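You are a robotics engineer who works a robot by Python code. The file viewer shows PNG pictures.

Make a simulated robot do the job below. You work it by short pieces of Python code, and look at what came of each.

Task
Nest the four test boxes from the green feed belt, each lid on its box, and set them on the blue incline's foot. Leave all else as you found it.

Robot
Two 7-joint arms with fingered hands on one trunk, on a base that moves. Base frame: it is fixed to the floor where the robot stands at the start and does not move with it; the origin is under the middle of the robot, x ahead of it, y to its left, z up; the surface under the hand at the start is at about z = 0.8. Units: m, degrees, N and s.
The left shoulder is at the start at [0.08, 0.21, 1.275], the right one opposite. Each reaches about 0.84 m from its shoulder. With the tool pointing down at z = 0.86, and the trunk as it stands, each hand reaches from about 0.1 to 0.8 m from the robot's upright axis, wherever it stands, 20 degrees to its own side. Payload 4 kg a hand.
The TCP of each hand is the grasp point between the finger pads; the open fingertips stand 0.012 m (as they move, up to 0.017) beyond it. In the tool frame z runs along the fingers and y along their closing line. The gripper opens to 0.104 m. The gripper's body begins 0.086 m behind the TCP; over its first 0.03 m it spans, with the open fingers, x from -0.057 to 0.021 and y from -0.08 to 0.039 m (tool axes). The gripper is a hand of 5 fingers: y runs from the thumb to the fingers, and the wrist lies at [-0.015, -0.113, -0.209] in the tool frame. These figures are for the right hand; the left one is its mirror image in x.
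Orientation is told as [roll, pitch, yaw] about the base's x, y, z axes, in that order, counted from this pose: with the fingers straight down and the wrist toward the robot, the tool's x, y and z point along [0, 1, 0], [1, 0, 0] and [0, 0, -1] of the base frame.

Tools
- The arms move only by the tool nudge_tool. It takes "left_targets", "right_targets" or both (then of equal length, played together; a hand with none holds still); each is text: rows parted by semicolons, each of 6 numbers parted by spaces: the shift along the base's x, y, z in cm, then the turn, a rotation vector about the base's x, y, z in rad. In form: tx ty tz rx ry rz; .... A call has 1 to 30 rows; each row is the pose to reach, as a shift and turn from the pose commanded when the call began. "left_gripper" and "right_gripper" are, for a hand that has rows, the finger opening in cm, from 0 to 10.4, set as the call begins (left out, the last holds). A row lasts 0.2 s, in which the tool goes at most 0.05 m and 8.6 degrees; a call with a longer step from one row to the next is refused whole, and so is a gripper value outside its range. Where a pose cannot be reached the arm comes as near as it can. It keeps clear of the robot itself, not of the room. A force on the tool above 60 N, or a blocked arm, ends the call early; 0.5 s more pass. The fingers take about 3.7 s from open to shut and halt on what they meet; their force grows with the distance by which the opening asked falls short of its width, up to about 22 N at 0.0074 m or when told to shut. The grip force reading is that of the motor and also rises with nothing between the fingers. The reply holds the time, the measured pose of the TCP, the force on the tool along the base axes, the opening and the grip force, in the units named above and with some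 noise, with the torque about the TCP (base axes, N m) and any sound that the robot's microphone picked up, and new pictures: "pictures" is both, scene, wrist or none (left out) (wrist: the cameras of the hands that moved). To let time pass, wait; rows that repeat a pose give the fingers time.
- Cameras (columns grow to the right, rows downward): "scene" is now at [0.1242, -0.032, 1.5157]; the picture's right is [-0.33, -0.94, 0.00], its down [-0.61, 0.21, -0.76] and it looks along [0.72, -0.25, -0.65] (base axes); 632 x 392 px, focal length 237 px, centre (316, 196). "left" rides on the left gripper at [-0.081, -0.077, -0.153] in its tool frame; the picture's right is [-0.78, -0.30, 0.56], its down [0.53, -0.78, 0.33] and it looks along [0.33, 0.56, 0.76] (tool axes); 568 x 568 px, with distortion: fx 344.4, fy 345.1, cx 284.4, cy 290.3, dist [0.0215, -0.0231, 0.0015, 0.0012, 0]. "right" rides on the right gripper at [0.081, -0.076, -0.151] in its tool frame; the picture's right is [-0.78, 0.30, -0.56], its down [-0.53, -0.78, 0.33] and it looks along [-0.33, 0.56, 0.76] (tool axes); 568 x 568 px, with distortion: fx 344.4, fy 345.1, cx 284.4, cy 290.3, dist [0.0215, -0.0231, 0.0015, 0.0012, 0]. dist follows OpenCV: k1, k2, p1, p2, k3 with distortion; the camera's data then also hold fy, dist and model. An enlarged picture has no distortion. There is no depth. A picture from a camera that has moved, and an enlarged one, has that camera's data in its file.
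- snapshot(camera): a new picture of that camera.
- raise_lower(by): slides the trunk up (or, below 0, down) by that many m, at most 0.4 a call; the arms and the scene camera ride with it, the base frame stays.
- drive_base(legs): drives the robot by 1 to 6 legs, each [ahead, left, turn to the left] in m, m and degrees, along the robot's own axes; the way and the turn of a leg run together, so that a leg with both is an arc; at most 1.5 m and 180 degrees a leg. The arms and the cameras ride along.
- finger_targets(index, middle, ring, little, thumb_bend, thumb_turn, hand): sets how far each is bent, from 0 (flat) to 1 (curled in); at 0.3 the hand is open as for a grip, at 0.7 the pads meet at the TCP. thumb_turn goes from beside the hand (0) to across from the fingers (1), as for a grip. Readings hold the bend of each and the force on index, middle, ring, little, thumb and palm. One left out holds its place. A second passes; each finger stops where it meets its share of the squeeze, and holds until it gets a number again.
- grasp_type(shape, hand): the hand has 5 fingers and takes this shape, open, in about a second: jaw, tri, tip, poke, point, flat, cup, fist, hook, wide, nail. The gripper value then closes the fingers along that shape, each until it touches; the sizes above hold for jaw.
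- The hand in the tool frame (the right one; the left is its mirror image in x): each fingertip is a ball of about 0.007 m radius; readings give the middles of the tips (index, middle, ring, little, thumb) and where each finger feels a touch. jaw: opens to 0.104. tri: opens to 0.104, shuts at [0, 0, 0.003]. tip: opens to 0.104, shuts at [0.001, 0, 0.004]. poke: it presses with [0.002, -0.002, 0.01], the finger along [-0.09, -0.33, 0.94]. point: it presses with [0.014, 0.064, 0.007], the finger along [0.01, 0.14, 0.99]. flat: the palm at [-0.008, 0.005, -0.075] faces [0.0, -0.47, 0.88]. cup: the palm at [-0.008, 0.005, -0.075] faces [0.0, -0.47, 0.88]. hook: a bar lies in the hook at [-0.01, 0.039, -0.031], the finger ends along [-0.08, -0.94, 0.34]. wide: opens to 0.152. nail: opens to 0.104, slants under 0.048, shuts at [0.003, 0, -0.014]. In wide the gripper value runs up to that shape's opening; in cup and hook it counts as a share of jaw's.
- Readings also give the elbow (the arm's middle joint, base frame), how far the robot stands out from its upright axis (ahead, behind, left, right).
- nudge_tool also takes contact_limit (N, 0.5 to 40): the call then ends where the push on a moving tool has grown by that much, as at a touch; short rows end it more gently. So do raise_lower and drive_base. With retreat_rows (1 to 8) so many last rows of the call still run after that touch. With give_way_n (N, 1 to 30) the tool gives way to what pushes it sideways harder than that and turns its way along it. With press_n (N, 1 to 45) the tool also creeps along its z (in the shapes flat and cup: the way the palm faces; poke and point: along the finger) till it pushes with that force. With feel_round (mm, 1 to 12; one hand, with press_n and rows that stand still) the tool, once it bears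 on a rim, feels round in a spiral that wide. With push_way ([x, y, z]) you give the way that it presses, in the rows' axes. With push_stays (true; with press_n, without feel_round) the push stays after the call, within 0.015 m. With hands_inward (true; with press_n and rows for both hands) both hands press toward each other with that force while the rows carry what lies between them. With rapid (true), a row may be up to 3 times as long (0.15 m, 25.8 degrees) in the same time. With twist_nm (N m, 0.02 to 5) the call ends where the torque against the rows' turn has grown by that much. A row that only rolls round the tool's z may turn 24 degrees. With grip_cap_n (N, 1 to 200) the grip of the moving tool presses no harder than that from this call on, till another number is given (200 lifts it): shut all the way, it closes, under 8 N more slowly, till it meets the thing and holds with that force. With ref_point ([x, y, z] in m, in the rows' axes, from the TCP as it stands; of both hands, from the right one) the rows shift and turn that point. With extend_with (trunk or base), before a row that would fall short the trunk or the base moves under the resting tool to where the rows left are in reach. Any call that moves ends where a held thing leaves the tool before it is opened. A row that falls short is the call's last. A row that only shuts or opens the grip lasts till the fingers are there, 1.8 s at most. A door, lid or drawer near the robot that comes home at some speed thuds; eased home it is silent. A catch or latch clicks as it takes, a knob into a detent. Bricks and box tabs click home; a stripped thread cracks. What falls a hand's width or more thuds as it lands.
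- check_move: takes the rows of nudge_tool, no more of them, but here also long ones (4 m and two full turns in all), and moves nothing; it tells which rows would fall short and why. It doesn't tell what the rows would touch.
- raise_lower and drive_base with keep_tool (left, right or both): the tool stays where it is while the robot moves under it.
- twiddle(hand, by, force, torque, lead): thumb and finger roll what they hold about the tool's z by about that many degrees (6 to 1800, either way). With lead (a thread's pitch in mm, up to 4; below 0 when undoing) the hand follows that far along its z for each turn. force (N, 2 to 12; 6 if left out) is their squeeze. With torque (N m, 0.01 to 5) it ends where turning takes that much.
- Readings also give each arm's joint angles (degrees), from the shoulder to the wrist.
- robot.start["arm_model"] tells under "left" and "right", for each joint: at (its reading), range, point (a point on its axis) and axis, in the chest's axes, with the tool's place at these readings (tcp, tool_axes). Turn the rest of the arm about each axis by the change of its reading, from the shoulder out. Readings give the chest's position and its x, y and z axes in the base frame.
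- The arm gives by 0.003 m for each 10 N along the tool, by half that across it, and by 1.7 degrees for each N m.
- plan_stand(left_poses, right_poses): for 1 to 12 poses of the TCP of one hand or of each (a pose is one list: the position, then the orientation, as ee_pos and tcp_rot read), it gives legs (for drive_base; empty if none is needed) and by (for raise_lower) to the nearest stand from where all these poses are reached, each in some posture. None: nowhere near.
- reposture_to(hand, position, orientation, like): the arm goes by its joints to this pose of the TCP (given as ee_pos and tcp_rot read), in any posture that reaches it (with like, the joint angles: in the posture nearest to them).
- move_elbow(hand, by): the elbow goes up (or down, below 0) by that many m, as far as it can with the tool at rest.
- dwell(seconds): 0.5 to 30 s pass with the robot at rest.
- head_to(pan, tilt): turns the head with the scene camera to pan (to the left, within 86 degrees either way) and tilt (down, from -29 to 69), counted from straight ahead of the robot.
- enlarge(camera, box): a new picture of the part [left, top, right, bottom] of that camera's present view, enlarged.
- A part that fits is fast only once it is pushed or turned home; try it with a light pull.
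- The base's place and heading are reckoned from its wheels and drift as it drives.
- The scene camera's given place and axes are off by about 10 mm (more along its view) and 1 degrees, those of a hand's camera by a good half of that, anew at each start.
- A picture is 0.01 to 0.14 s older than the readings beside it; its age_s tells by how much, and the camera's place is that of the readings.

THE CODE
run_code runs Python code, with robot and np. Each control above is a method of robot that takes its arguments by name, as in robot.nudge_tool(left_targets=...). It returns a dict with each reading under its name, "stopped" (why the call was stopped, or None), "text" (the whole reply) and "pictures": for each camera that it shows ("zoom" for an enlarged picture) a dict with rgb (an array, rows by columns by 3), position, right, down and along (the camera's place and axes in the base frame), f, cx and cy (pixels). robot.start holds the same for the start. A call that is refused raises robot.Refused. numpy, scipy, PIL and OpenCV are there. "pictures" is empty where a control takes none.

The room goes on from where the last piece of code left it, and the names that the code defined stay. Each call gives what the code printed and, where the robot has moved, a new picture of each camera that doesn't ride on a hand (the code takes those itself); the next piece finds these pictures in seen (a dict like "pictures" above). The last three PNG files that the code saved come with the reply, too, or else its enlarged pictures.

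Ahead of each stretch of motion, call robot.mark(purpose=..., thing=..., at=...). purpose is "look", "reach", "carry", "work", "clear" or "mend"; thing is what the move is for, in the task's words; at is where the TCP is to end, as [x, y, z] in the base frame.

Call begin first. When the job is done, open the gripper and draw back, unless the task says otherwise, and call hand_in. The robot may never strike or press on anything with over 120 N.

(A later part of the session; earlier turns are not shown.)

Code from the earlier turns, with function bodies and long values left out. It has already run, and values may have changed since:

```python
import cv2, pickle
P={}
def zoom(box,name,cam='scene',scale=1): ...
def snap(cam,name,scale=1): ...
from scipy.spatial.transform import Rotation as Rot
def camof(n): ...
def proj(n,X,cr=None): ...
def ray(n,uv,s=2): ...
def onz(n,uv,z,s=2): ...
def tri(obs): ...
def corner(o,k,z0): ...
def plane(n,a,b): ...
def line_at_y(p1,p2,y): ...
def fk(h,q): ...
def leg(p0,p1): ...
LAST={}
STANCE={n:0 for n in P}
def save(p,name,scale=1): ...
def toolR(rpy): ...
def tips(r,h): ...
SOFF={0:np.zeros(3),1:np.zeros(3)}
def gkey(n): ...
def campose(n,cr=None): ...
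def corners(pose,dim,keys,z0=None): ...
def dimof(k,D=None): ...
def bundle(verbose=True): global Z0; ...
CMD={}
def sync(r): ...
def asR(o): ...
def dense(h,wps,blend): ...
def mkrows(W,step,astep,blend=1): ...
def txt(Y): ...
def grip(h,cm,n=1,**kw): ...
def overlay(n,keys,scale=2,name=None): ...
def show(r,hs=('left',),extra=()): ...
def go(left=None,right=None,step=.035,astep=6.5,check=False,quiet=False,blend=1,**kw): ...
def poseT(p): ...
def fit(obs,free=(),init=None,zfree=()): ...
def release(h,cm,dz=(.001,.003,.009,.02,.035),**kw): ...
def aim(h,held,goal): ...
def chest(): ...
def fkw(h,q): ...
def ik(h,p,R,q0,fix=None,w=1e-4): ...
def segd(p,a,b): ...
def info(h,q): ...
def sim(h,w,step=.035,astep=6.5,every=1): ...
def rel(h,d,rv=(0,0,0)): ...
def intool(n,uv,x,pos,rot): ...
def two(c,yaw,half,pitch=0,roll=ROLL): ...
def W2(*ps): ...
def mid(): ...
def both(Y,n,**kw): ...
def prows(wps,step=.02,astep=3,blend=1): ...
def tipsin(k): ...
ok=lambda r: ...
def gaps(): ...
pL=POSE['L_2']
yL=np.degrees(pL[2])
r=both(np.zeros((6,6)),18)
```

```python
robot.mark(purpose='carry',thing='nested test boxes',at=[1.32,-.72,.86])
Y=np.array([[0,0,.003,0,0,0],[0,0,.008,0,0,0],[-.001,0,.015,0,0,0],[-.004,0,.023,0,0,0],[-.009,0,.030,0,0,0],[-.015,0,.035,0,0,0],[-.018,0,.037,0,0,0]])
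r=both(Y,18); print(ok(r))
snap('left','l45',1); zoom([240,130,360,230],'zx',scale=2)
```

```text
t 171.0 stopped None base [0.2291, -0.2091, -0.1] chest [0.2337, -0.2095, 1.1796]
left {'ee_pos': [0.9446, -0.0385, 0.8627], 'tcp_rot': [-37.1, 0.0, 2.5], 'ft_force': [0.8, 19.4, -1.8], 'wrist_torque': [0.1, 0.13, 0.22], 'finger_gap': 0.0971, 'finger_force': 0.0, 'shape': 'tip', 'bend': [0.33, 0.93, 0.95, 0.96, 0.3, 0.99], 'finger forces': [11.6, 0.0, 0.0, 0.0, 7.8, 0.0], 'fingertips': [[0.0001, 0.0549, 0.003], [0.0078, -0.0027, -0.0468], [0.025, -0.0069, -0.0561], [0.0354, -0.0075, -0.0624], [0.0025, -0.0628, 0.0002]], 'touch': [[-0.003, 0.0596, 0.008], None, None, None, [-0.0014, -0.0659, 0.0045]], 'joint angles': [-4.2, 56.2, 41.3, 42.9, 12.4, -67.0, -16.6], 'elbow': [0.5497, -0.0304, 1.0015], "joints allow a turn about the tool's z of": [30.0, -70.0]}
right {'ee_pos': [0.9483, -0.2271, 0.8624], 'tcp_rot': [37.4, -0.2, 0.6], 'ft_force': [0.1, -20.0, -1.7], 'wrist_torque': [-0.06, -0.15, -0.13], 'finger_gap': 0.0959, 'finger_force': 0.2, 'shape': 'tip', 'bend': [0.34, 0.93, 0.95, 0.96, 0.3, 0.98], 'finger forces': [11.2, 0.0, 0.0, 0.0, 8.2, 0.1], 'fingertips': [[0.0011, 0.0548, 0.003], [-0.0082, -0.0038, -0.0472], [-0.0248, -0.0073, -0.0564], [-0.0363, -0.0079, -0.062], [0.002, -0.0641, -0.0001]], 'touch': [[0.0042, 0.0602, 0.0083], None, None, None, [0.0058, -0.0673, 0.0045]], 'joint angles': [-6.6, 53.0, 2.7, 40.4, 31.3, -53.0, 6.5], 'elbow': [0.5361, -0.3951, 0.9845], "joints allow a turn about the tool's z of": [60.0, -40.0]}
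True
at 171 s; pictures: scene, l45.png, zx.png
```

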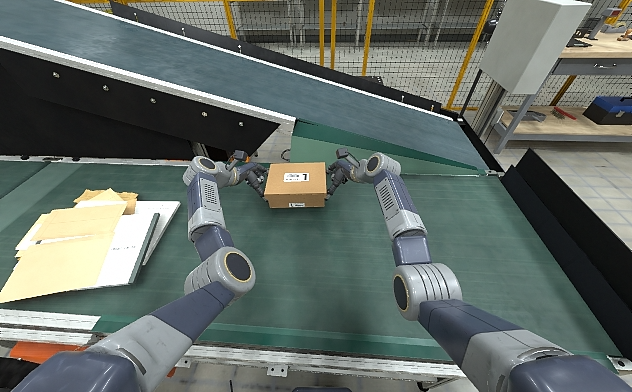

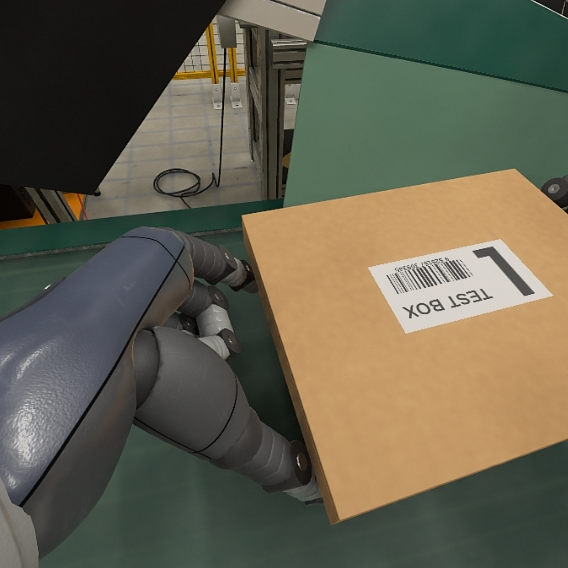

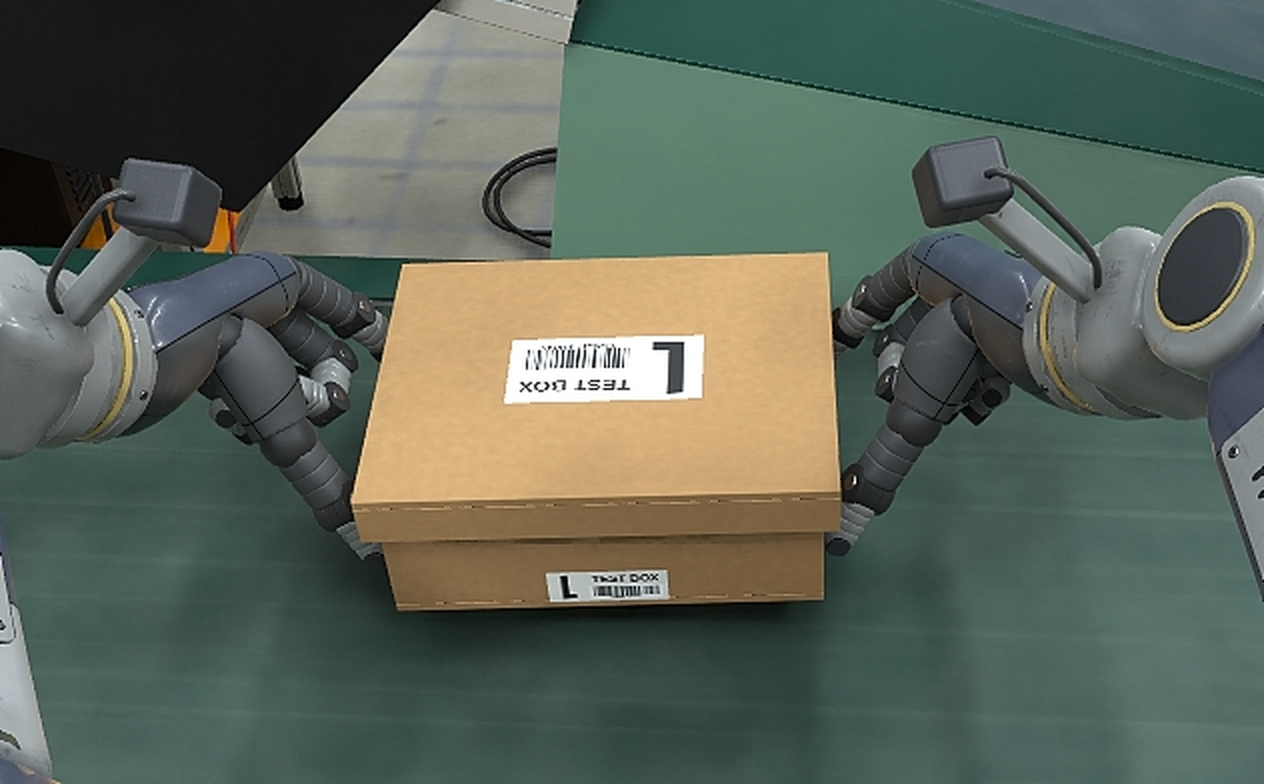

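```python
for h in ('left','right'): print(h,[j['range'] for j in robot.start['arm_model'][h]['joints']] if 'joints' in robot.start['arm_model'][h] else robot.start['arm_model'][h].keys())
def simboth(d,pitch=0,yaw=0,every=3):
    c=(CMD['left'][0]+CMD['right'][0])/2; hd=LAST['robot x, y, heading'][2]
    Rh=Rot.from_euler('z',hd,degrees=True)
    Rr=(Rot.from_euler('z',yaw,degrees=True)*Rh*Rot.from_euler('y',pitch,degrees=True)*Rh.inv()).as_matrix()
    for h in('left','right'):
        print(h); sim(h,[(c+np.array(d)+Rr@(CMD[h][0]-c),Rr@CMD[h][1])],step=.011,astep=1.5,every=every)
simboth([-.12,-.075,0])
simboth([-.12,-.075,0],pitch=-8)
```

```text
left dict_keys(['at', 'range', 'point', 'axis', 'slides', 'tcp', 'tool_axes'])
right dict_keys(['at', 'range', 'point', 'axis', 'slides', 'tcp', 'tool_axes'])
left
0 [ -4.  56.  41.  43.  12. -67. -17.] 0.0 {'elbow': array([ 0.55 , -0.031,  0.999]), 'tcp': array([ 0.942, -0.04 ,  0.863]), 'cam_fore': np.float64(0.117), 'tilt': np.float64(37.1)}
3 [-10.  51.  42.  54.  13. -70. -14.] 0.0 {'elbow': array([ 0.528, -0.05 ,  0.978]), 'tcp': array([ 0.917, -0.056,  0.863]), 'cam_fore': np.float64(0.117), 'tilt': np.float64(37.1)}
6 [-15.  45.  43.  63.  15. -73. -11.] 0.0 {'elbow': array([ 0.503, -0.065,  0.958]), 'tcp': array([ 0.889, -0.073,  0.863]), 'cam_fore': np.float64(0.117), 'tilt': np.float64(37.1)}
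9 [-20.  40.  44.  72.  16. -75.  -8.] 0.0 {'elbow': array([ 0.477, -0.075,  0.941]), 'tcp': array([ 0.862, -0.09 ,  0.863]), 'cam_fore': np.float64(0.117), 'tilt': np.float64(37.1)}
12 [-25.  35.  45.  80.  17. -76.  -5.] 0.0 {'elbow': array([ 0.45 , -0.081,  0.926]), 'tcp': array([ 0.834, -0.108,  0.863]), 'cam_fore': np.float64(0.117), 'tilt': np.float64(37.1)}
14 [-27.  33.  45.  82.  17. -76.  -3.] 0.0 {'elbow': array([ 0.44 , -0.082,  0.921]), 'tcp': array([ 0.825, -0.113,  0.863]), 'cam_fore': np.float64(0.117), 'tilt': np.float64(37.1)}
right
0 [ -6.  53.   3.  41.  31. -53.   6.] 0.0 {'elbow': array([ 0.536, -0.393,  0.982]), 'tcp': array([ 0.946, -0.229,  0.862]), 'cam_fore': np.float64(0.117), 'tilt': np.float64(37.4)}
3 [ -5.  47.   3.  51.  31. -58.   8.] 0.0 {'elbow': array([ 0.514, -0.4  ,  0.958]), 'tcp': array([ 0.921, -0.244,  0.862]), 'cam_fore': np.float64(0.117), 'tilt': np.float64(37.4)}
6 [ -4.  41.   3.  61.  31. -62.   8.] 0.0 {'elbow': array([ 0.491, -0.406,  0.939]), 'tcp': array([ 0.893, -0.262,  0.862]), 'cam_fore': np.float64(0.117), 'tilt': np.float64(37.4)}
9 [ -2.  35.   4.  70.  31. -66.   8.] 0.0 {'elbow': array([ 0.468, -0.412,  0.923]), 'tcp': array([ 0.865, -0.279,  0.862]), 'cam_fore': np.float64(0.117), 'tilt': np.float64(37.4)}
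12 [ -0.  30.   4.  77.  32. -70.   7.] 0.0 {'elbow': array([ 0.445, -0.417,  0.91 ]), 'tcp': array([ 0.838, -0.296,  0.862]), 'cam_fore': np.float64(0.117), 'tilt': np.float64(37.4)}
14 [  0.  29.   4.  79.  33. -71.   7.] 0.0 {'elbow': array([ 0.438, -0.418,  0.907]), 'tcp': array([ 0.828, -0.302,  0.862]), 'cam_fore': np.float64(0.117), 'tilt': np.float64(37.4)}
left
0 [ -4.  56.  41.  43.  13. -67. -17.] 0.0 {'elbow': array([ 0.549, -0.031,  0.999]), 'tcp': array([ 0.942, -0.04 ,  0.863]), 'cam_fore': np.float64(0.117), 'tilt': np.float64(37.1)}
3 [-10.  50.  43.  55.  15. -69. -16.] 0.0 {'elbow': array([ 0.524, -0.051,  0.974]), 'tcp': array([ 0.917, -0.056,  0.863]), 'cam_fore': np.float64(0.117), 'tilt': np.float64(37.2)}
6 [-16.  43.  44.  66.  18. -71. -14.] 0.0 {'elbow': array([ 0.494, -0.067,  0.951]), 'tcp': array([ 0.889, -0.073,  0.863]), 'cam_fore': np.float64(0.117), 'tilt': np.float64(37.4)}
9 [-22.  37.  45.  75.  20. -70. -12.] 0.0 {'elbow': array([ 0.462, -0.076,  0.931]), 'tcp': array([ 0.862, -0.09 ,  0.863]), 'cam_fore': np.float64(0.117), 'tilt': np.float64(37.7)}
12 [-28.  30.  46.  83.  23. -69.  -9.] 0.0 {'elbow': array([ 0.427, -0.078,  0.914]), 'tcp': array([ 0.834, -0.108,  0.862]), 'cam_fore': np.float64(0.117), 'tilt': np.float64(38.1)}
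14 [-30.  28.  46.  85.  24. -68.  -8.] 0.0 {'elbow': array([ 0.415, -0.077,  0.908]), 'tcp': array([ 0.825, -0.113,  0.862]), 'cam_fore': np.float64(0.117), 'tilt': np.float64(38.2)}
right
0 [ -6.  53.   3.  41.  31. -53.   6.] 0.0 {'elbow': array([ 0.536, -0.393,  0.981]), 'tcp': array([ 0.946, -0.229,  0.862]), 'cam_fore': np.float64(0.117), 'tilt': np.float64(37.4)}
3 [ -5.  45.   3.  53.  31. -56.   7.] 0.0 {'elbow': array([ 0.509, -0.4  ,  0.954]), 'tcp': array([ 0.921, -0.244,  0.862]), 'cam_fore': np.float64(0.117), 'tilt': np.float64(37.4)}
6 [ -4.  38.   3.  63.  32. -59.   6.] 0.0 {'elbow': array([ 0.481, -0.406,  0.932]), 'tcp': array([ 0.893, -0.262,  0.863]), 'cam_fore': np.float64(0.117), 'tilt': np.float64(37.5)}
9 [ -2.  32.   4.  73.  33. -61.   4.] 0.0 {'elbow': array([ 0.452, -0.412,  0.914]), 'tcp': array([ 0.865, -0.279,  0.863]), 'cam_fore': np.float64(0.117), 'tilt': np.float64(37.7)}
12 [ -1.  26.   5.  80.  35. -63.   2.] 0.0 {'elbow': array([ 0.424, -0.416,  0.901]), 'tcp': array([ 0.838, -0.296,  0.863]), 'cam_fore': np.float64(0.117), 'tilt': np.float64(38.0)}
14 [ -0.  24.   5.  83.  36. -63.   1.] 0.0 {'elbow': array([ 0.414, -0.417,  0.897]), 'tcp': array([ 0.828, -0.302,  0.863]), 'cam_fore': np.float64(0.117), 'tilt': np.float64(38.1)}
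at 171 s; pictures: none, as the robot has not moved
```

```python
for h in ('left','right'): print(h,robot.start['arm_model'][h]['range'])
save(P['s0'],'s0',2)
print(P['s0']['position'],P['s6']['position'],P['s5b']['position'])
```

```text
left [[-107.0, 107.0], [-66.0, 124.0], [-147.0, 147.0], [2.0, 147.0], [-164.0, 164.0], [-115.0, 115.0], [-172.0, 172.0]]
right [[-107.0, 107.0], [-66.0, 124.0], [-147.0, 147.0], [2.0, 147.0], [-164.0, 164.0], [-115.0, 115.0], [-172.0, 172.0]]
[ 0.124 -0.032  1.516] [ 0.357 -0.209  1.447] [ 0.272 -0.314  1.477]
at 171 s; pictures: s0.png
```

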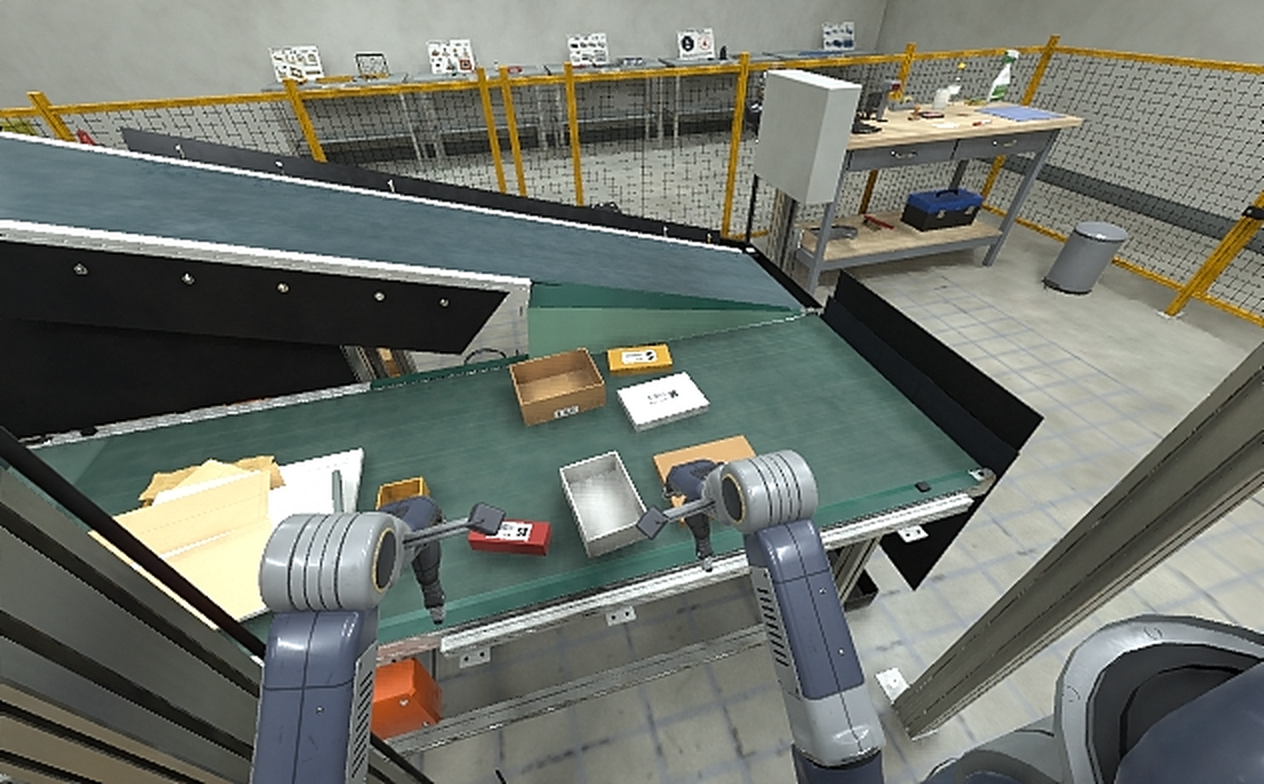

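```python
STANCE['s0']=0
T={'guard far top':[('s0',(841,269),2),('s6',(1047,313),2),('s5b',(229,487),2)],
'guard near top':[('s0',(1044,418),2),('s5b',(550,518),2)],
'inner far top':[('s0',(829,296),2),('s6',(1013,345),2),('s5b',(238,523),2)],
'cab top out':[('s0',(862,85),2),('s6',(1170,28),2),('s5b',(98,255),2)],
'cab top mid':[('s0',(829,87),2),('s6',(1109,29),2),('s5b',(37,266),2)],
'cab bot mid':[('s0',(807,204),2),('s6',(1017,199),2),('s5b',(116,416),2)],
'cab bot out':[('s0',(836,202),2),('s6',(1062,201),2),('s5b',(166,401),2)],
'cab bot left':[('s0',(754,173),2),('s6',(955,148),2)],
'white tab':[('s0',(749,250),2),('s6',(916,253),2),('zw',(212,258),2)],
'bolt':[('s0',(808,312),2),('s6',(972,357),2),('zw',(851,401),2)],
}
for k,v in T.items(): print(k,*tri(v))
print('post foot',onz('s0',(913,738),0),onz('s0',(895,708),0),onz('s0',(878,677),0))
for uv in [(636,480),(700,480),(630,10),(727,10)]:
    o,d=ray('s5b',uv); print(uv,o+d*(-.80-o[1])/d[1])
o,d=ray('s0',(917,589)); print('guard near bottom',o+d*(.42-o[0])/d[0])
```

```text
guard far top [ 1.052 -0.925  0.927] [array([0.5, 0.5]), array([-0.1, -0.7]), array([-0.7,  0.2])]
guard near top [ 0.456 -0.876  0.936] [array([0.9, 0.2]), array([-0.7,  0.3])]
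inner far top [ 1.068 -0.923  0.841] [array([-0.2, -0.1]), array([ 0.5, -0.7]), array([0.6, 0.6])]
cab top out [ 1.75  -1.449  1.22 ] [array([-0.3,  0.8]), array([ 0.3, -0. ]), array([-0.5, -0.9])]
cab top mid [ 1.822 -1.367  1.211] [array([-0.3,  0.7]), array([ 0.5, -0.4]), array([-0.3, -0.6])]
cab bot mid [ 1.564 -1.173  0.904] [array([-0.9, -0.7]), array([ 1.4, -0.3]), array([1.2, 1.1])]
cab bot out [ 1.477 -1.219  0.929] [array([-1.9,  0.2]), array([2.6, 2.4]), array([-1.7, -1.8])]
cab bot left [ 2.131 -1.304  0.84 ] [array([0.8, 0.9]), array([-0.8, -1.3])]
white tab [ 1.548 -0.96   0.768] [array([1.2, 0.7]), array([-1.3, -1. ]), array([-1.7, -0. ])]
bolt [ 1.072 -0.864  0.804] [array([-0.9, -1.2]), array([0.1, 1. ]), array([ 7.1, -0.4])]
post foot [ 0.234 -0.817  0.   ] [ 0.305 -0.822  0.   ] [ 0.382 -0.831  0.   ]
(636, 480) [ 0.311 -0.8    1.082]
(700, 480) [ 0.23  -0.8    1.086]
(630, 10) [ 0.311 -0.8    1.557]
(727, 10) [ 0.234 -0.8    1.555]
guard near bottom [ 0.42  -0.788  0.469]
at 171 s; pictures: none, as the robot has not moved
```

```python
Y=prows([[-.115,-.06,.02,0,0,np.radians(-1.3)]],step=.011,astep=1.5)
print(len(Y))
r=both(Y,18); print(ok(r))
snap('left','l46',1); zoom([235,160,385,280],'zy',scale=2)
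```

```text
14
t 176.8 stopped None base [0.2291, -0.2091, -0.1] chest [0.2341, -0.2105, 1.1799]
left {'ee_pos': [0.8302, -0.0999, 0.8809], 'tcp_rot': [-37.1, -0.2, 1.5], 'ft_force': [0.4, 17.5, -2.8], 'wrist_torque': [0.11, 0.0, 0.28], 'finger_gap': 0.0871, 'finger_force': 0.1, 'shape': 'tip', 'bend': [0.35, 0.93, 0.95, 0.96, 0.38, 1.0], 'finger forces': [11.3, 0.0, 0.1, 0.0, 6.6, 0.0], 'fingertips': [[-0.0007, 0.0516, 0.0036], [0.0078, -0.0027, -0.0468], [0.025, -0.0069, -0.0561], [0.0354, -0.0075, -0.0624], [0.0037, -0.0566, 0.0001]], 'touch': [[-0.0036, 0.0575, 0.0082], None, None, None, [-0.0002, -0.0625, 0.007]], 'joint angles': [-23.4, 36.1, 43.5, 82.0, 17.5, -79.8, -5.0], 'elbow': [0.4569, -0.0785, 0.9287], "joints allow a turn about the tool's z of": [100.0, -130.0]}
right {'ee_pos': [0.8309, -0.289, 0.884], 'tcp_rot': [37.3, 0.2, -1.5], 'ft_force': [-0.4, -18.6, -1.0], 'wrist_torque': [-0.08, 0.03, -0.25], 'finger_gap': 0.097, 'finger_force': 0.0, 'shape': 'tip', 'bend': [0.35, 0.93, 0.95, 0.96, 0.3, 0.96], 'finger forces': [11.4, 0.0, 0.0, 0.1, 6.4, 0.0], 'fingertips': [[0.001, 0.0521, 0.004], [-0.0082, -0.0038, -0.0472], [-0.0248, -0.0073, -0.0564], [-0.0363, -0.0079, -0.062], [0.0004, -0.0582, 0.0019]], 'touch': [[0.0043, 0.0577, 0.0084], None, None, None, [0.0036, -0.0624, 0.0062]], 'joint angles': [-1.9, 30.1, 3.9, 82.4, 29.1, -72.2, 13.4], 'elbow': [0.4443, -0.4116, 0.9084], "joints allow a turn about the tool's z of": [130.0, -100.0]}
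True
at 177 s; pictures: scene, l46.png, zy.png
```

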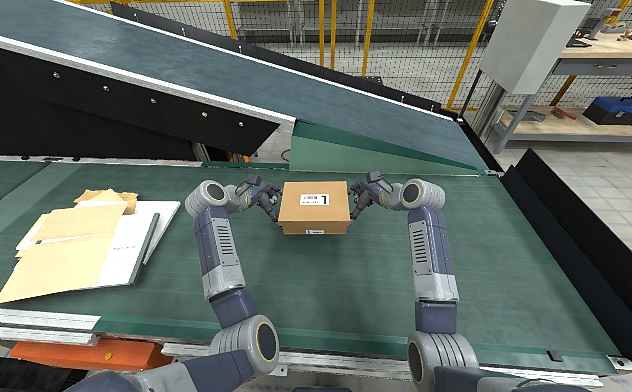

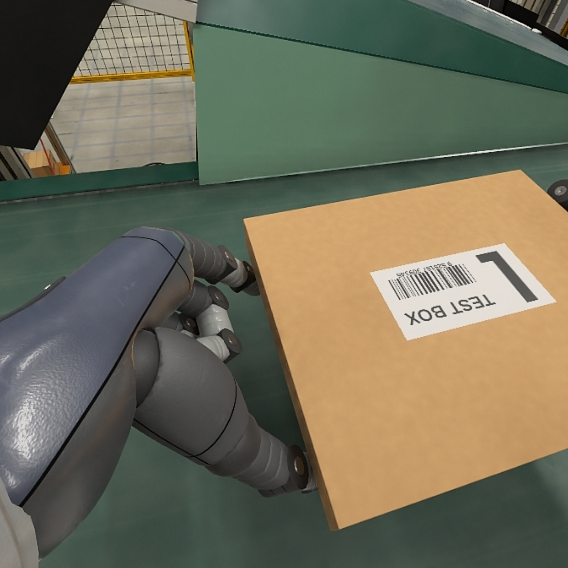

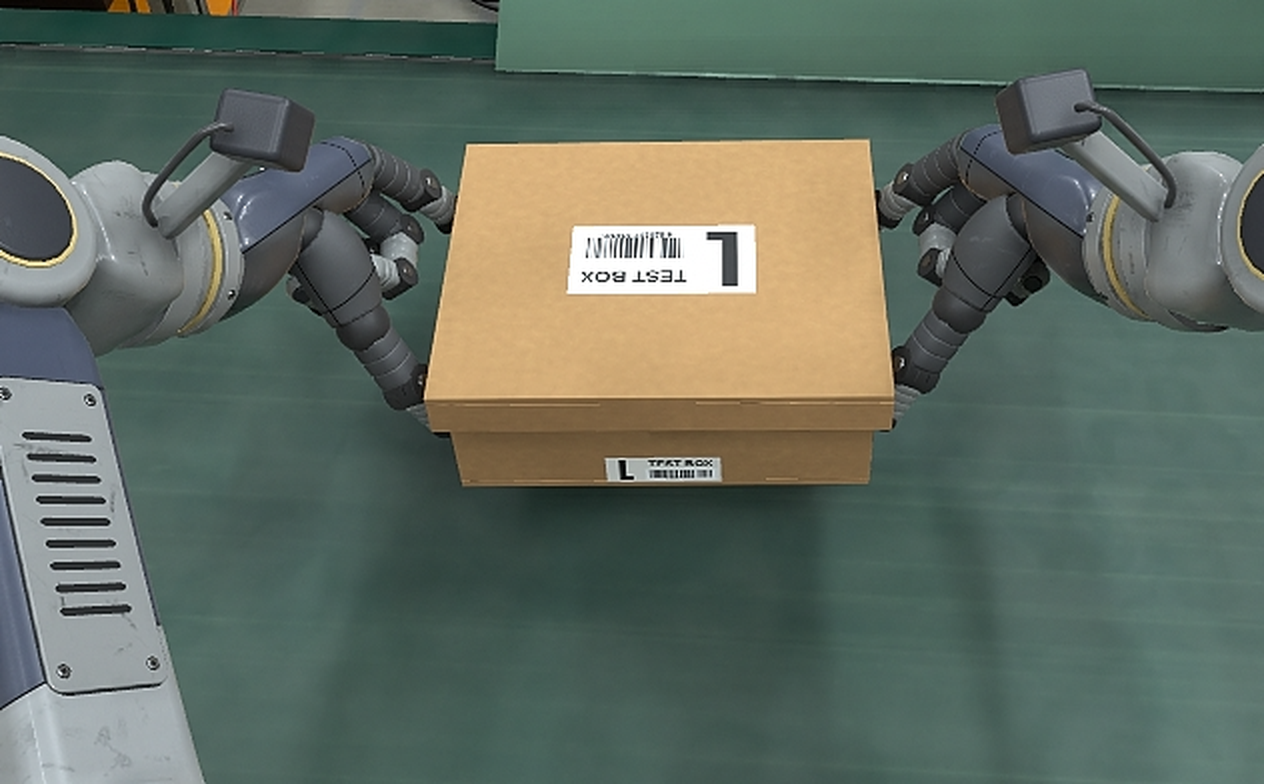

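```python
r=robot.raise_lower(by=.12); show(r,('left','right')); sync(r); print(ok(r))
print({k:v for k,v in r.items() if 'stand' in k})
snap('left','l47',1)
```

```text
t 181.3 stopped None base [0.2291, -0.2091, -0.1] chest [0.2342, -0.2102, 1.3003]
left {'ee_pos': [0.8315, -0.101, 1.0005], 'tcp_rot': [-37.2, -0.2, 1.5], 'ft_force': [-0.9, 17.5, -2.3], 'wrist_torque': [0.14, 0.0, 0.32], 'finger_gap': 0.0854, 'finger_force': 0.1, 'shape': 'tip', 'bend': [0.36, 0.93, 0.95, 0.96, 0.38, 1.0], 'finger forces': [11.2, 0.0, 0.0, 0.1, 5.0, 0.0], 'fingertips': [[-0.0004, 0.0517, 0.0035], [0.0078, -0.0027, -0.0468], [0.025, -0.0069, -0.0561], [0.0354, -0.0075, -0.0624], [0.0042, -0.0568, 0.0006]], 'touch': [[-0.0036, 0.0553, 0.009], None, None, None, [-0.0008, -0.062, 0.0077]], 'joint angles': [-23.6, 36.0, 43.5, 82.1, 17.5, -79.7, -4.9], 'elbow': [0.4546, -0.0774, 1.0496]}
right {'ee_pos': [0.8311, -0.2885, 1.0017], 'tcp_rot': [37.4, 0.4, -1.5], 'ft_force': [0.4, -16.4, -0.9], 'wrist_torque': [-0.12, 0.03, -0.35], 'finger_gap': 0.0857, 'finger_force': 0.1, 'shape': 'tip', 'bend': [0.36, 0.93, 0.95, 0.96, 0.38, 1.0], 'finger forces': [11.2, 0.1, 0.0, 0.0, 4.9, 0.1], 'fingertips': [[0.0003, 0.0504, 0.0042], [-0.0082, -0.0038, -0.0472], [-0.0248, -0.0073, -0.0564], [-0.0363, -0.0079, -0.062], [-0.0029, -0.0571, 0.0001]], 'touch': [[0.0032, 0.0568, 0.009], None, None, None, [-0.0001, -0.0623, 0.0087]], 'joint angles': [-1.9, 29.9, 3.6, 82.4, 28.9, -71.9, 13.7], 'elbow': [0.442, -0.4126, 1.0327]}
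True
{'stands out': [0.662, 0.27, 0.304, 0.277]}
at 181 s; pictures: scene, l47.png
```

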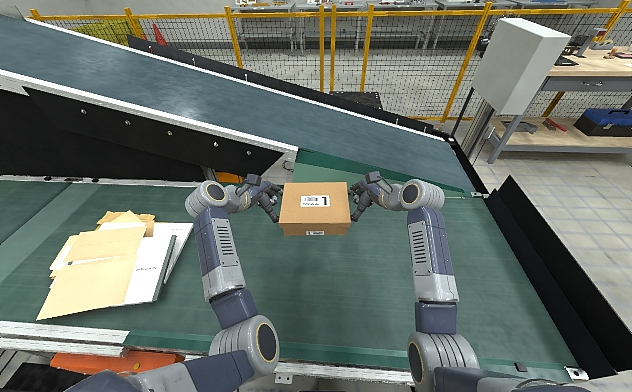

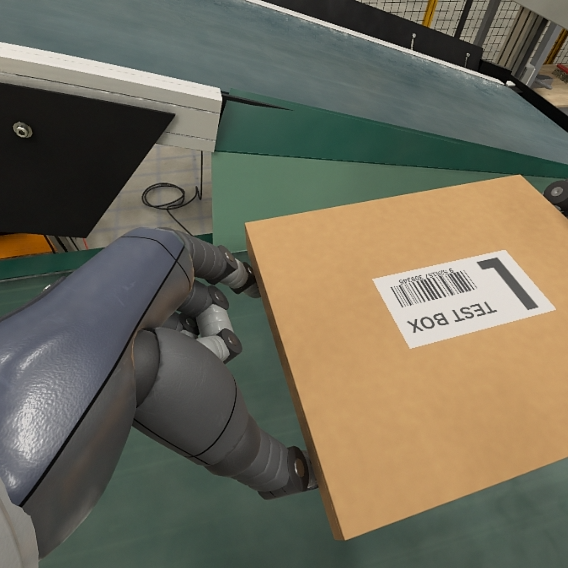

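```python
from scipy.ndimage import map_coordinates
def lidpose(n,guess):
    # fit the lid's top outline and label in a left-hand picture: pose of lid in tool frame (corner picks refined on edges)
    p=P[n]; K=np.array([[p['f'],0,p['cx']],[0,p['fy'],p['cy']],[0,0,1]]); D=np.array(p['dist'],float)
    im=p['rgb'].astype(float); m=((im[...,0]-im[...,2]>60)&(im[...,0]>175)|(im.min(2)>200)).astype(np.uint8)
    return m
def labelq(n):
    im=P[n]['rgb'].astype(float); m=((im[...,2]>185)&(im[...,0]>200)).astype(np.uint8); m[:200]=0; m[:,:330]=0
    m=cv2.morphologyEx(m,cv2.MORPH_CLOSE,np.ones((3,3)))
    c=max(cv2.findContours(m,cv2.RETR_EXTERNAL,cv2.CHAIN_APPROX_NONE)[0],key=cv2.contourArea); M=cv2.moments(cv2.convexHull(c))
    t=lidpose(n,None); t[:150]=0; t=cv2.morphologyEx(t,cv2.MORPH_OPEN,np.ones((3,3)))
    c=max(cv2.findContours(t,cv2.RETR_EXTERNAL,cv2.CHAIN_APPROX_NONE)[0],key=cv2.contourArea)[:,0]
    return 'label',round(M['m10']/M['m00'],1),round(M['m01']/M['m00'],1),round(M['m00']**.5,1),'corners',c[np.argmin(c@[1,1])],c[np.argmax(c@[-.5,1])],c[np.argmax(c@[.3,-1])]
for n in ('l44','l45','l46','l47'): print(n,labelq(n))
def brief(r):
    LAST.update({k:v for k,v in r.items() if k!='pictures'})
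    print('t',r['clock'],r['stopped'],r['robot x, y, heading'])
    for h in('left','right'): print(' ',h,r[h+'_ft_force'],'ff',r[h+'_finger forces'][0],r[h+'_finger forces'][4],'bend',[r[h+'_bend'][i] for i in(0,4,5)],'tips',r[h+'_fingertips'][0],r[h+'_fingertips'][4],'touch',[r.get(h+'_touch',[None]*5)[i] for i in(0,4)])
r=robot.dwell(seconds=2); brief(r); snap('left','l48',1); print(labelq('l48'))
```

```text
l44 ('label', 448.8, 279.6, 99.7, 'corners', array([237, 211], dtype=int32), array([335, 512], dtype=int32), array([508, 164], dtype=int32))
l45 ('label', 455.9, 284.3, 99.7, 'corners', array([244, 215], dtype=int32), array([340, 518], dtype=int32), array([514, 169], dtype=int32))
l46 ('label', 458.6, 290.0, 102.4, 'corners', array([244, 219], dtype=int32), array([339, 527], dtype=int32), array([519, 170], dtype=int32))
l47 ('label', 459.9, 297.2, 102.6, 'corners', array([246, 223], dtype=int32), array([345, 538], dtype=int32), array([520, 175], dtype=int32))
t 185.5 None [0.2291, -0.2091, -0.1]
  left [0.7, 18.2, -2.1] ff 13.2 4.4 bend [0.36, 0.38, 1.0] tips [-0.0002, 0.0507, 0.0035] [0.0035, -0.056, 0.0007] touch [[-0.0043, 0.0565, 0.0098], [-0.0007, -0.0621, 0.0079]]
  right [-1.3, -17.7, -1.2] ff 12.7 4.9 bend [0.35, 0.38, 1.0] tips [0.0012, 0.0507, 0.0041] [-0.003, -0.0564, 0.0011] touch [[0.0041, 0.0569, 0.0105], [0.0015, -0.0617, 0.0079]]
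('label', 459.9, 297.0, 103.3, 'corners', array([245, 223], dtype=int32), array([343, 538], dtype=int32), array([521, 174], dtype=int32))
at 186 s; pictures: scene, l48.png
```

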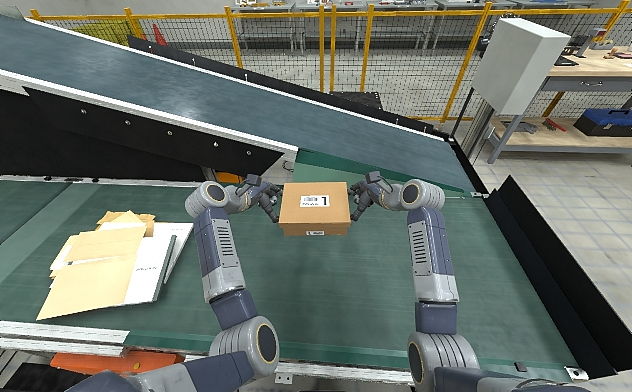

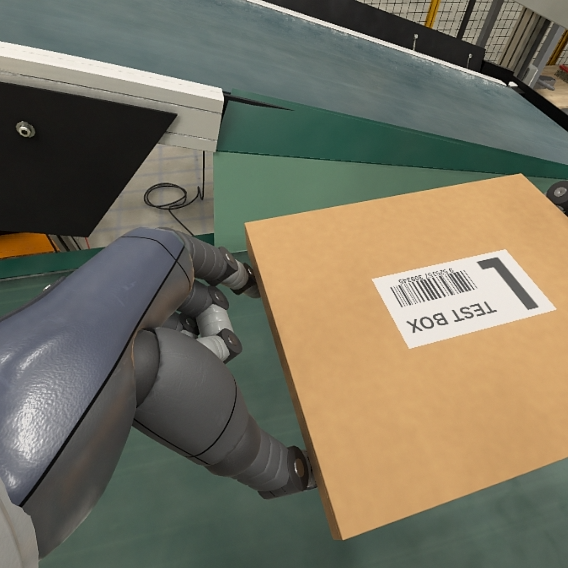

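```python
def toe(a,n,k=4):
    YL=np.zeros((k,6)); YL[:,5]=np.radians(a)*np.minimum(1,np.arange(1,k+1)/2); YR=-YL
    r=robot.nudge_tool(left_targets=txt(YL),right_targets=txt(YR),hands_inward=True,press_n=n); sync(r); brief(r); return r
r=toe(1.3,21); print(r['left_ee_pos'],r['right_ee_pos'],r['left_tcp_rot'],r['right_tcp_rot'])
snap('left','l49',1); print(labelq('l49'))
```

```text
t 189.0 None [0.2291, -0.2091, -0.1]
  left [-0.1, 20.3, -1.9] ff 13.4 7.1 bend [0.36, 0.38, 1.0] tips [-0.0002, 0.0507, 0.0035] [0.0056, -0.0555, 0.0008] touch [[-0.0041, 0.0566, 0.0103], [0.0022, -0.0627, 0.008]]
  right [0.0, -21.0, -1.3] ff 12.8 7.6 bend [0.35, 0.38, 1.0] tips [0.0, 0.0511, 0.0041] [-0.0064, -0.0561, 0.0008] touch [[0.0028, 0.0557, 0.0099], [-0.0014, -0.0625, 0.0082]]
[0.8309, -0.1013, 1.0021] [0.8315, -0.2875, 1.0036] [-37.0, -0.2, 2.8] [37.1, 0.2, -2.7]
('label', 458.9, 301.1, 104.5, 'corners', array([245, 223], dtype=int32), array([335, 541], dtype=int32), array([524, 176], dtype=int32))
at 189 s; pictures: scene, l49.png
```

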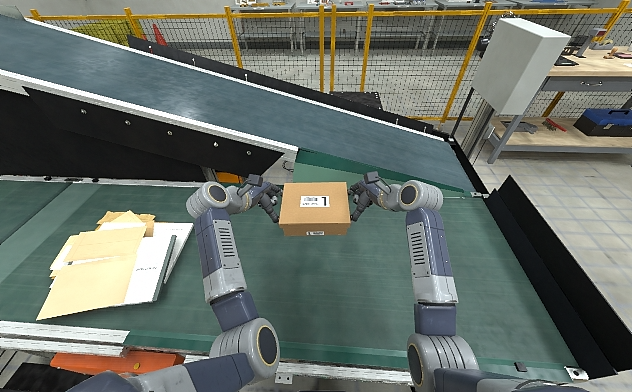

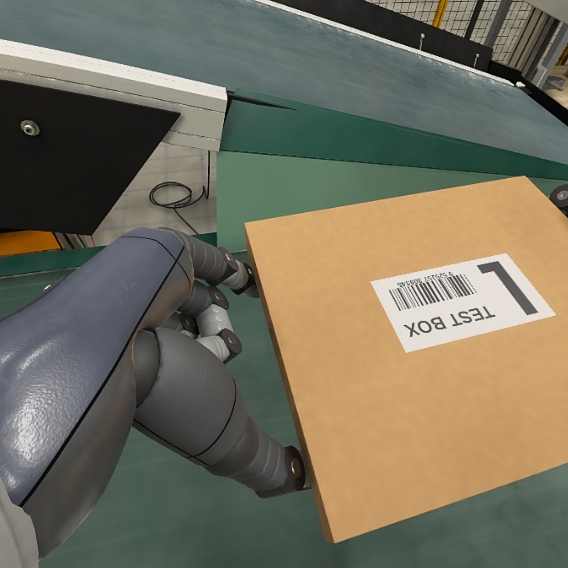

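```python
import matplotlib
```

```text
Traceback (most recent call last):
  File "code101", line 1, in <module>
    import matplotlib
ModuleNotFoundError: No module named 'matplotlib'
at 189 s; pictures: none, as the robot has not moved
```

```python
OB={'lpost':[(.26,.18),(.35,.18),(.35,.28),(.26,.28)],'rpost':[(.228,-.805),(.315,-.81),(.31,-.90),(.223,-.895)],
    'rplate':[(.24,-.89),(.31,-.89),(.31,-.97),(.24,-.97)],
    'conv':[(.42,-.885),(1.60,-.98),(1.7,1.),(.52,1.)],
    'cartons':[(-.42,-1.23),(-.44,-1.82),(-.87,-1.82),(-.86,-1.23)],'shelf':[(-.44,-1.9),(-.50,-2.93),(-.95,-2.9),(-.89,-1.88)],
    'cab':[(1.55,-1.05),(1.55,-1.35),(1.95,-1.35),(1.95,-1.05)],'bench':[(2.25,-1.9),(2.2,-3.3),(2.9,-3.3),(2.9,-1.9)]}
LOW={'conv','rplate'}
a=np.radians(np.arange(0,360,7.5)); BASE=.293*np.c_[np.cos(a),np.sin(a)]
def dens(poly,d=.02):
    poly=np.array(poly); return np.vstack([np.linspace(p,q,int(np.linalg.norm(q-p)/d)+2) for p,q in zip(poly,np.roll(poly,-1,0))])
ARMS=dens([(0,.28),(.45,.305),(.54,.305),(.68,.13),(.68,-.10),(.54,-.28),(0,-.28)])
def along(p,l,n=25):
    out=[];p=np.array(p,float)
    for i in range(n):
        h=np.radians(p[2]+l[2]/n/2); p=p+[(np.cos(h)*l[0]-np.sin(h)*l[1])/n,(np.sin(h)*l[0]+np.cos(h)*l[1])/n,l[2]/n]; out.append(p)
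    return out
def place(S,p): h=np.radians(p[2]); return S@np.array([[np.cos(h),np.sin(h)],[-np.sin(h),np.cos(h)]])+p[:2]
def clear(p):
    o={}
    for k,v in OB.items():
        c=np.array(v,np.float32)*1000
        for nm,S in(('b',BASE),('a',ARMS)):
            if nm=='a' and k in LOW: continue
            o[k+nm]=min(-cv2.pointPolygonTest(c,(float(x*1000),float(y*1000)),True) for x,y in place(S,np.array(p)))/1000
    return o
def route(W,draw=True):
    im=np.full((760,900,3),255,np.uint8); px=lambda X:np.c_[(np.array(X)[:,0]+1)*250,(0.6-np.array(X)[:,1])*250].astype(np.int32)
    for v in OB.values(): cv2.fillPoly(im,[px(v)],(150,150,150))
    L=[]
    for p,q in zip(W,W[1:]):
        l=leg(p,q); L.append(l); ps=along(p,l,16); cs=[clear(x) for x in ps]
        m={k:round(min(c[k] for c in cs),3) for k in cs[0]}; print(l,{k:v for k,v in m.items() if v<.2})
        for x in ps[3::4]: cv2.polylines(im,[px(place(BASE,x))],True,(200,80,0)); cv2.polylines(im,[px(place(ARMS,x))],True,(0,0,220))
    if draw: cv2.imwrite('plan.png',im)
    return L
W=[[.229,-.209,-.1],[-.03,-.07,-45],[-.11,-.12,-90],[-.15,-.55,-88],[-.10,-1.05,-68],[.25,-1.55,-20],[1.0,-1.75,60],[1.3,-1.55,87]]
L=route(W)
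```

```text
[-0.3001, 0.0298, -44.9] {'lpostb': 0.092, 'lposta': 0.1, 'rposta': 0.148, 'convb': -0.048}
[0.016, -0.0955, -45.0] {'lpostb': 0.096, 'lposta': 0.108, 'rposta': 0.068}
[0.4293, -0.0475, 2.0] {'rpostb': 0.163, 'rposta': 0.042, 'cartonsa': 0.111}
[0.502, -0.0553, 20.0] {'rpostb': 0.058, 'rposta': 0.052, 'rplateb': 0.057, 'cartonsb': 0.074, 'cartonsa': 0.046}
[0.617, -0.12, 48.0] {'rpostb': 0.076, 'rposta': 0.097, 'rplateb': 0.06, 'cartonsb': 0.065, 'cartonsa': 0.078}
[0.6912, -0.4827, 80.0] {'caba': 0.062}
[0.2795, -0.233, 27.0] {'cabb': 0.032, 'caba': -0.053}
at 189 s; pictures: plan.png
```

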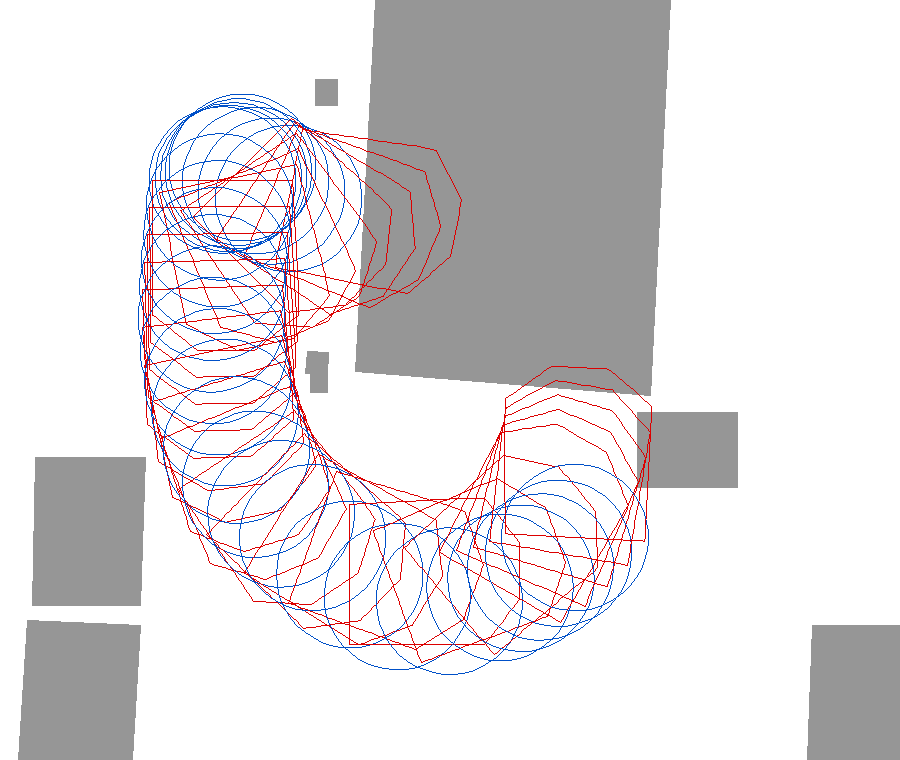

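```python
L=route([[.229,-.209,-.1],[-.01,-.07,-55]],draw=False)
robot.head_to(pan=-35,tilt=47)
r=robot.drive_base(legs=L); CUR=3; SOFF[3]=np.zeros(3); sync(r); brief(r); save(r['pictures']['scene'],'s7',2)
snap('left','l50',1); print(labelq('l50')); print(SOFF)
```

```text
[-0.287, 0.0132, -54.9] {'lpostb': 0.075, 'lposta': 0.098, 'rposta': 0.114, 'convb': -0.048}
t 204.7 None [-0.0133, -0.0671, -55.1]
  left [16.8, 11.0, -1.8] ff 12.7 7.1 bend [0.35, 0.38, 1.0] tips [0.0, 0.0517, 0.0037] [0.0056, -0.0541, 0.0009] touch [[-0.0039, 0.0559, 0.0104], [0.0017, -0.0622, 0.0089]]
  right [-16.5, -11.6, -0.2] ff 13.0 7.0 bend [0.35, 0.38, 1.0] tips [0.0005, 0.052, 0.0041] [-0.0046, -0.0559, 0.0012] touch [[0.004, 0.057, 0.0085], [-0.0019, -0.0619, 0.0079]]
('label', 458.0, 301.1, 104.2, 'corners', array([246, 222], dtype=int32), array([333, 540], dtype=int32), array([524, 176], dtype=int32))
{0: array([ 0.   , -0.001, -0.004]), 1: array([-0.002, -0.002,  0.01 ]), 2: array([0., 0., 0.]), 3: array([0., 0., 0.])}
at 205 s; pictures: scene, s7.png, l50.png
```

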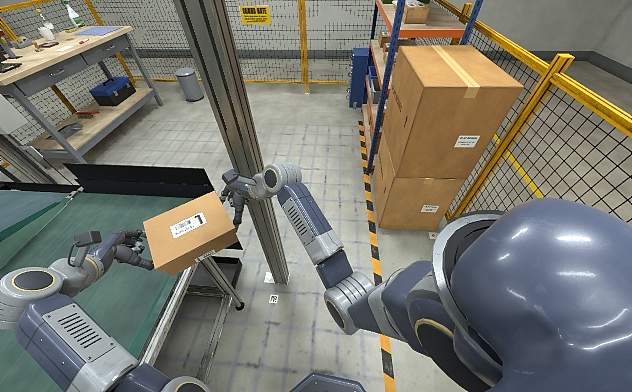

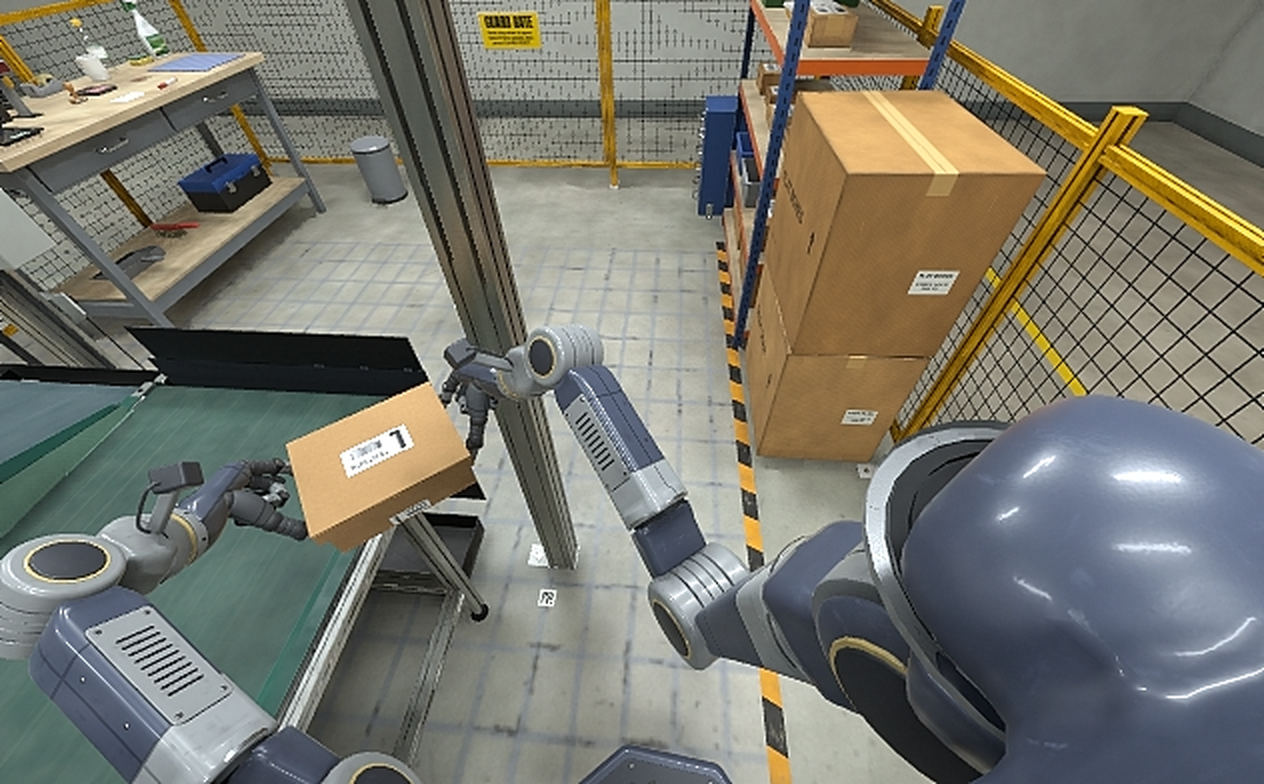

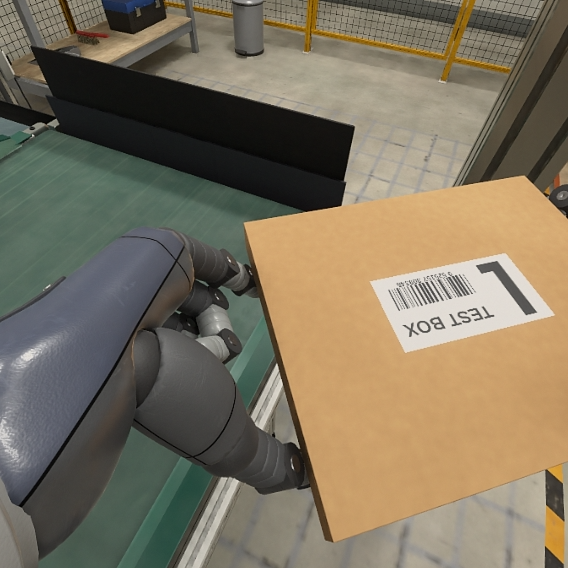

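```python
for nm,uv in [('post NR',(574,570)),('post NL',(550,567)),('post FR',(578,547)),('carton NL',(758,456)),('carton NR',(867,462)),('carton FL',(748,352)),('shelf foot',(737,347)),('fence post',(895,440)),('stripe',(780,770)),('stripe',(744,450)),('conv foot',(480,615)),('tag',(546,598))]:
    print(nm,onz('s7',uv,0))
for nm,uv in [('c NL top',(848,173)),('c FL top',(800,93)),('c NR top',(1046,174))]: print(nm,onz('s7',uv,1.08))
print('guard',onz('s7',(124,327),.927),onz('s7',(408,337),.936))
for uv in [(349,0),(443,0),(524,320),(465,335)]:
    o,d=ray('s7',uv); print(uv,o+d*(-.81-o[1])/d[1],o+d*(-.895-o[1])/d[1])
zoom([240,250,320,310],'zz',scale=2)
```

```text
post NR [ 0.222 -0.814  0.   ]
post NL [ 0.301 -0.824 -0.   ]
post FR [ 0.215 -0.892  0.   ]
carton NL [-0.453 -1.253  0.   ]
carton NR [-0.859 -1.22   0.   ]
carton FL [-0.512 -1.844  0.   ]
shelf foot [-0.466 -1.88   0.   ]
fence post [-1.003 -1.322  0.   ]
stripe [-0.337 -0.304  0.   ]
stripe [-0.404 -1.282  0.   ]
conv foot [ 0.499 -0.677 -0.   ]
tag [ 0.302 -0.726  0.   ]
c NL top [-0.454 -1.236  1.08 ]
c FL top [-0.485 -1.797  1.08 ]
c NR top [-0.862 -1.212  1.08 ]
guard [ 1.039 -0.938  0.927] [ 0.442 -0.884  0.936]
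(349, 0) [ 0.291 -0.81   1.442] [ 0.331 -0.895  1.432]
(443, 0) [ 0.196 -0.81   1.44 ] [ 0.223 -0.895  1.429]
(524, 320) [ 0.191 -0.81   1.031] [ 0.217 -0.895  0.964]
(465, 335) [ 0.297 -0.81   1.001] [ 0.337 -0.895  0.929]
at 207 s; pictures: zz.png
```

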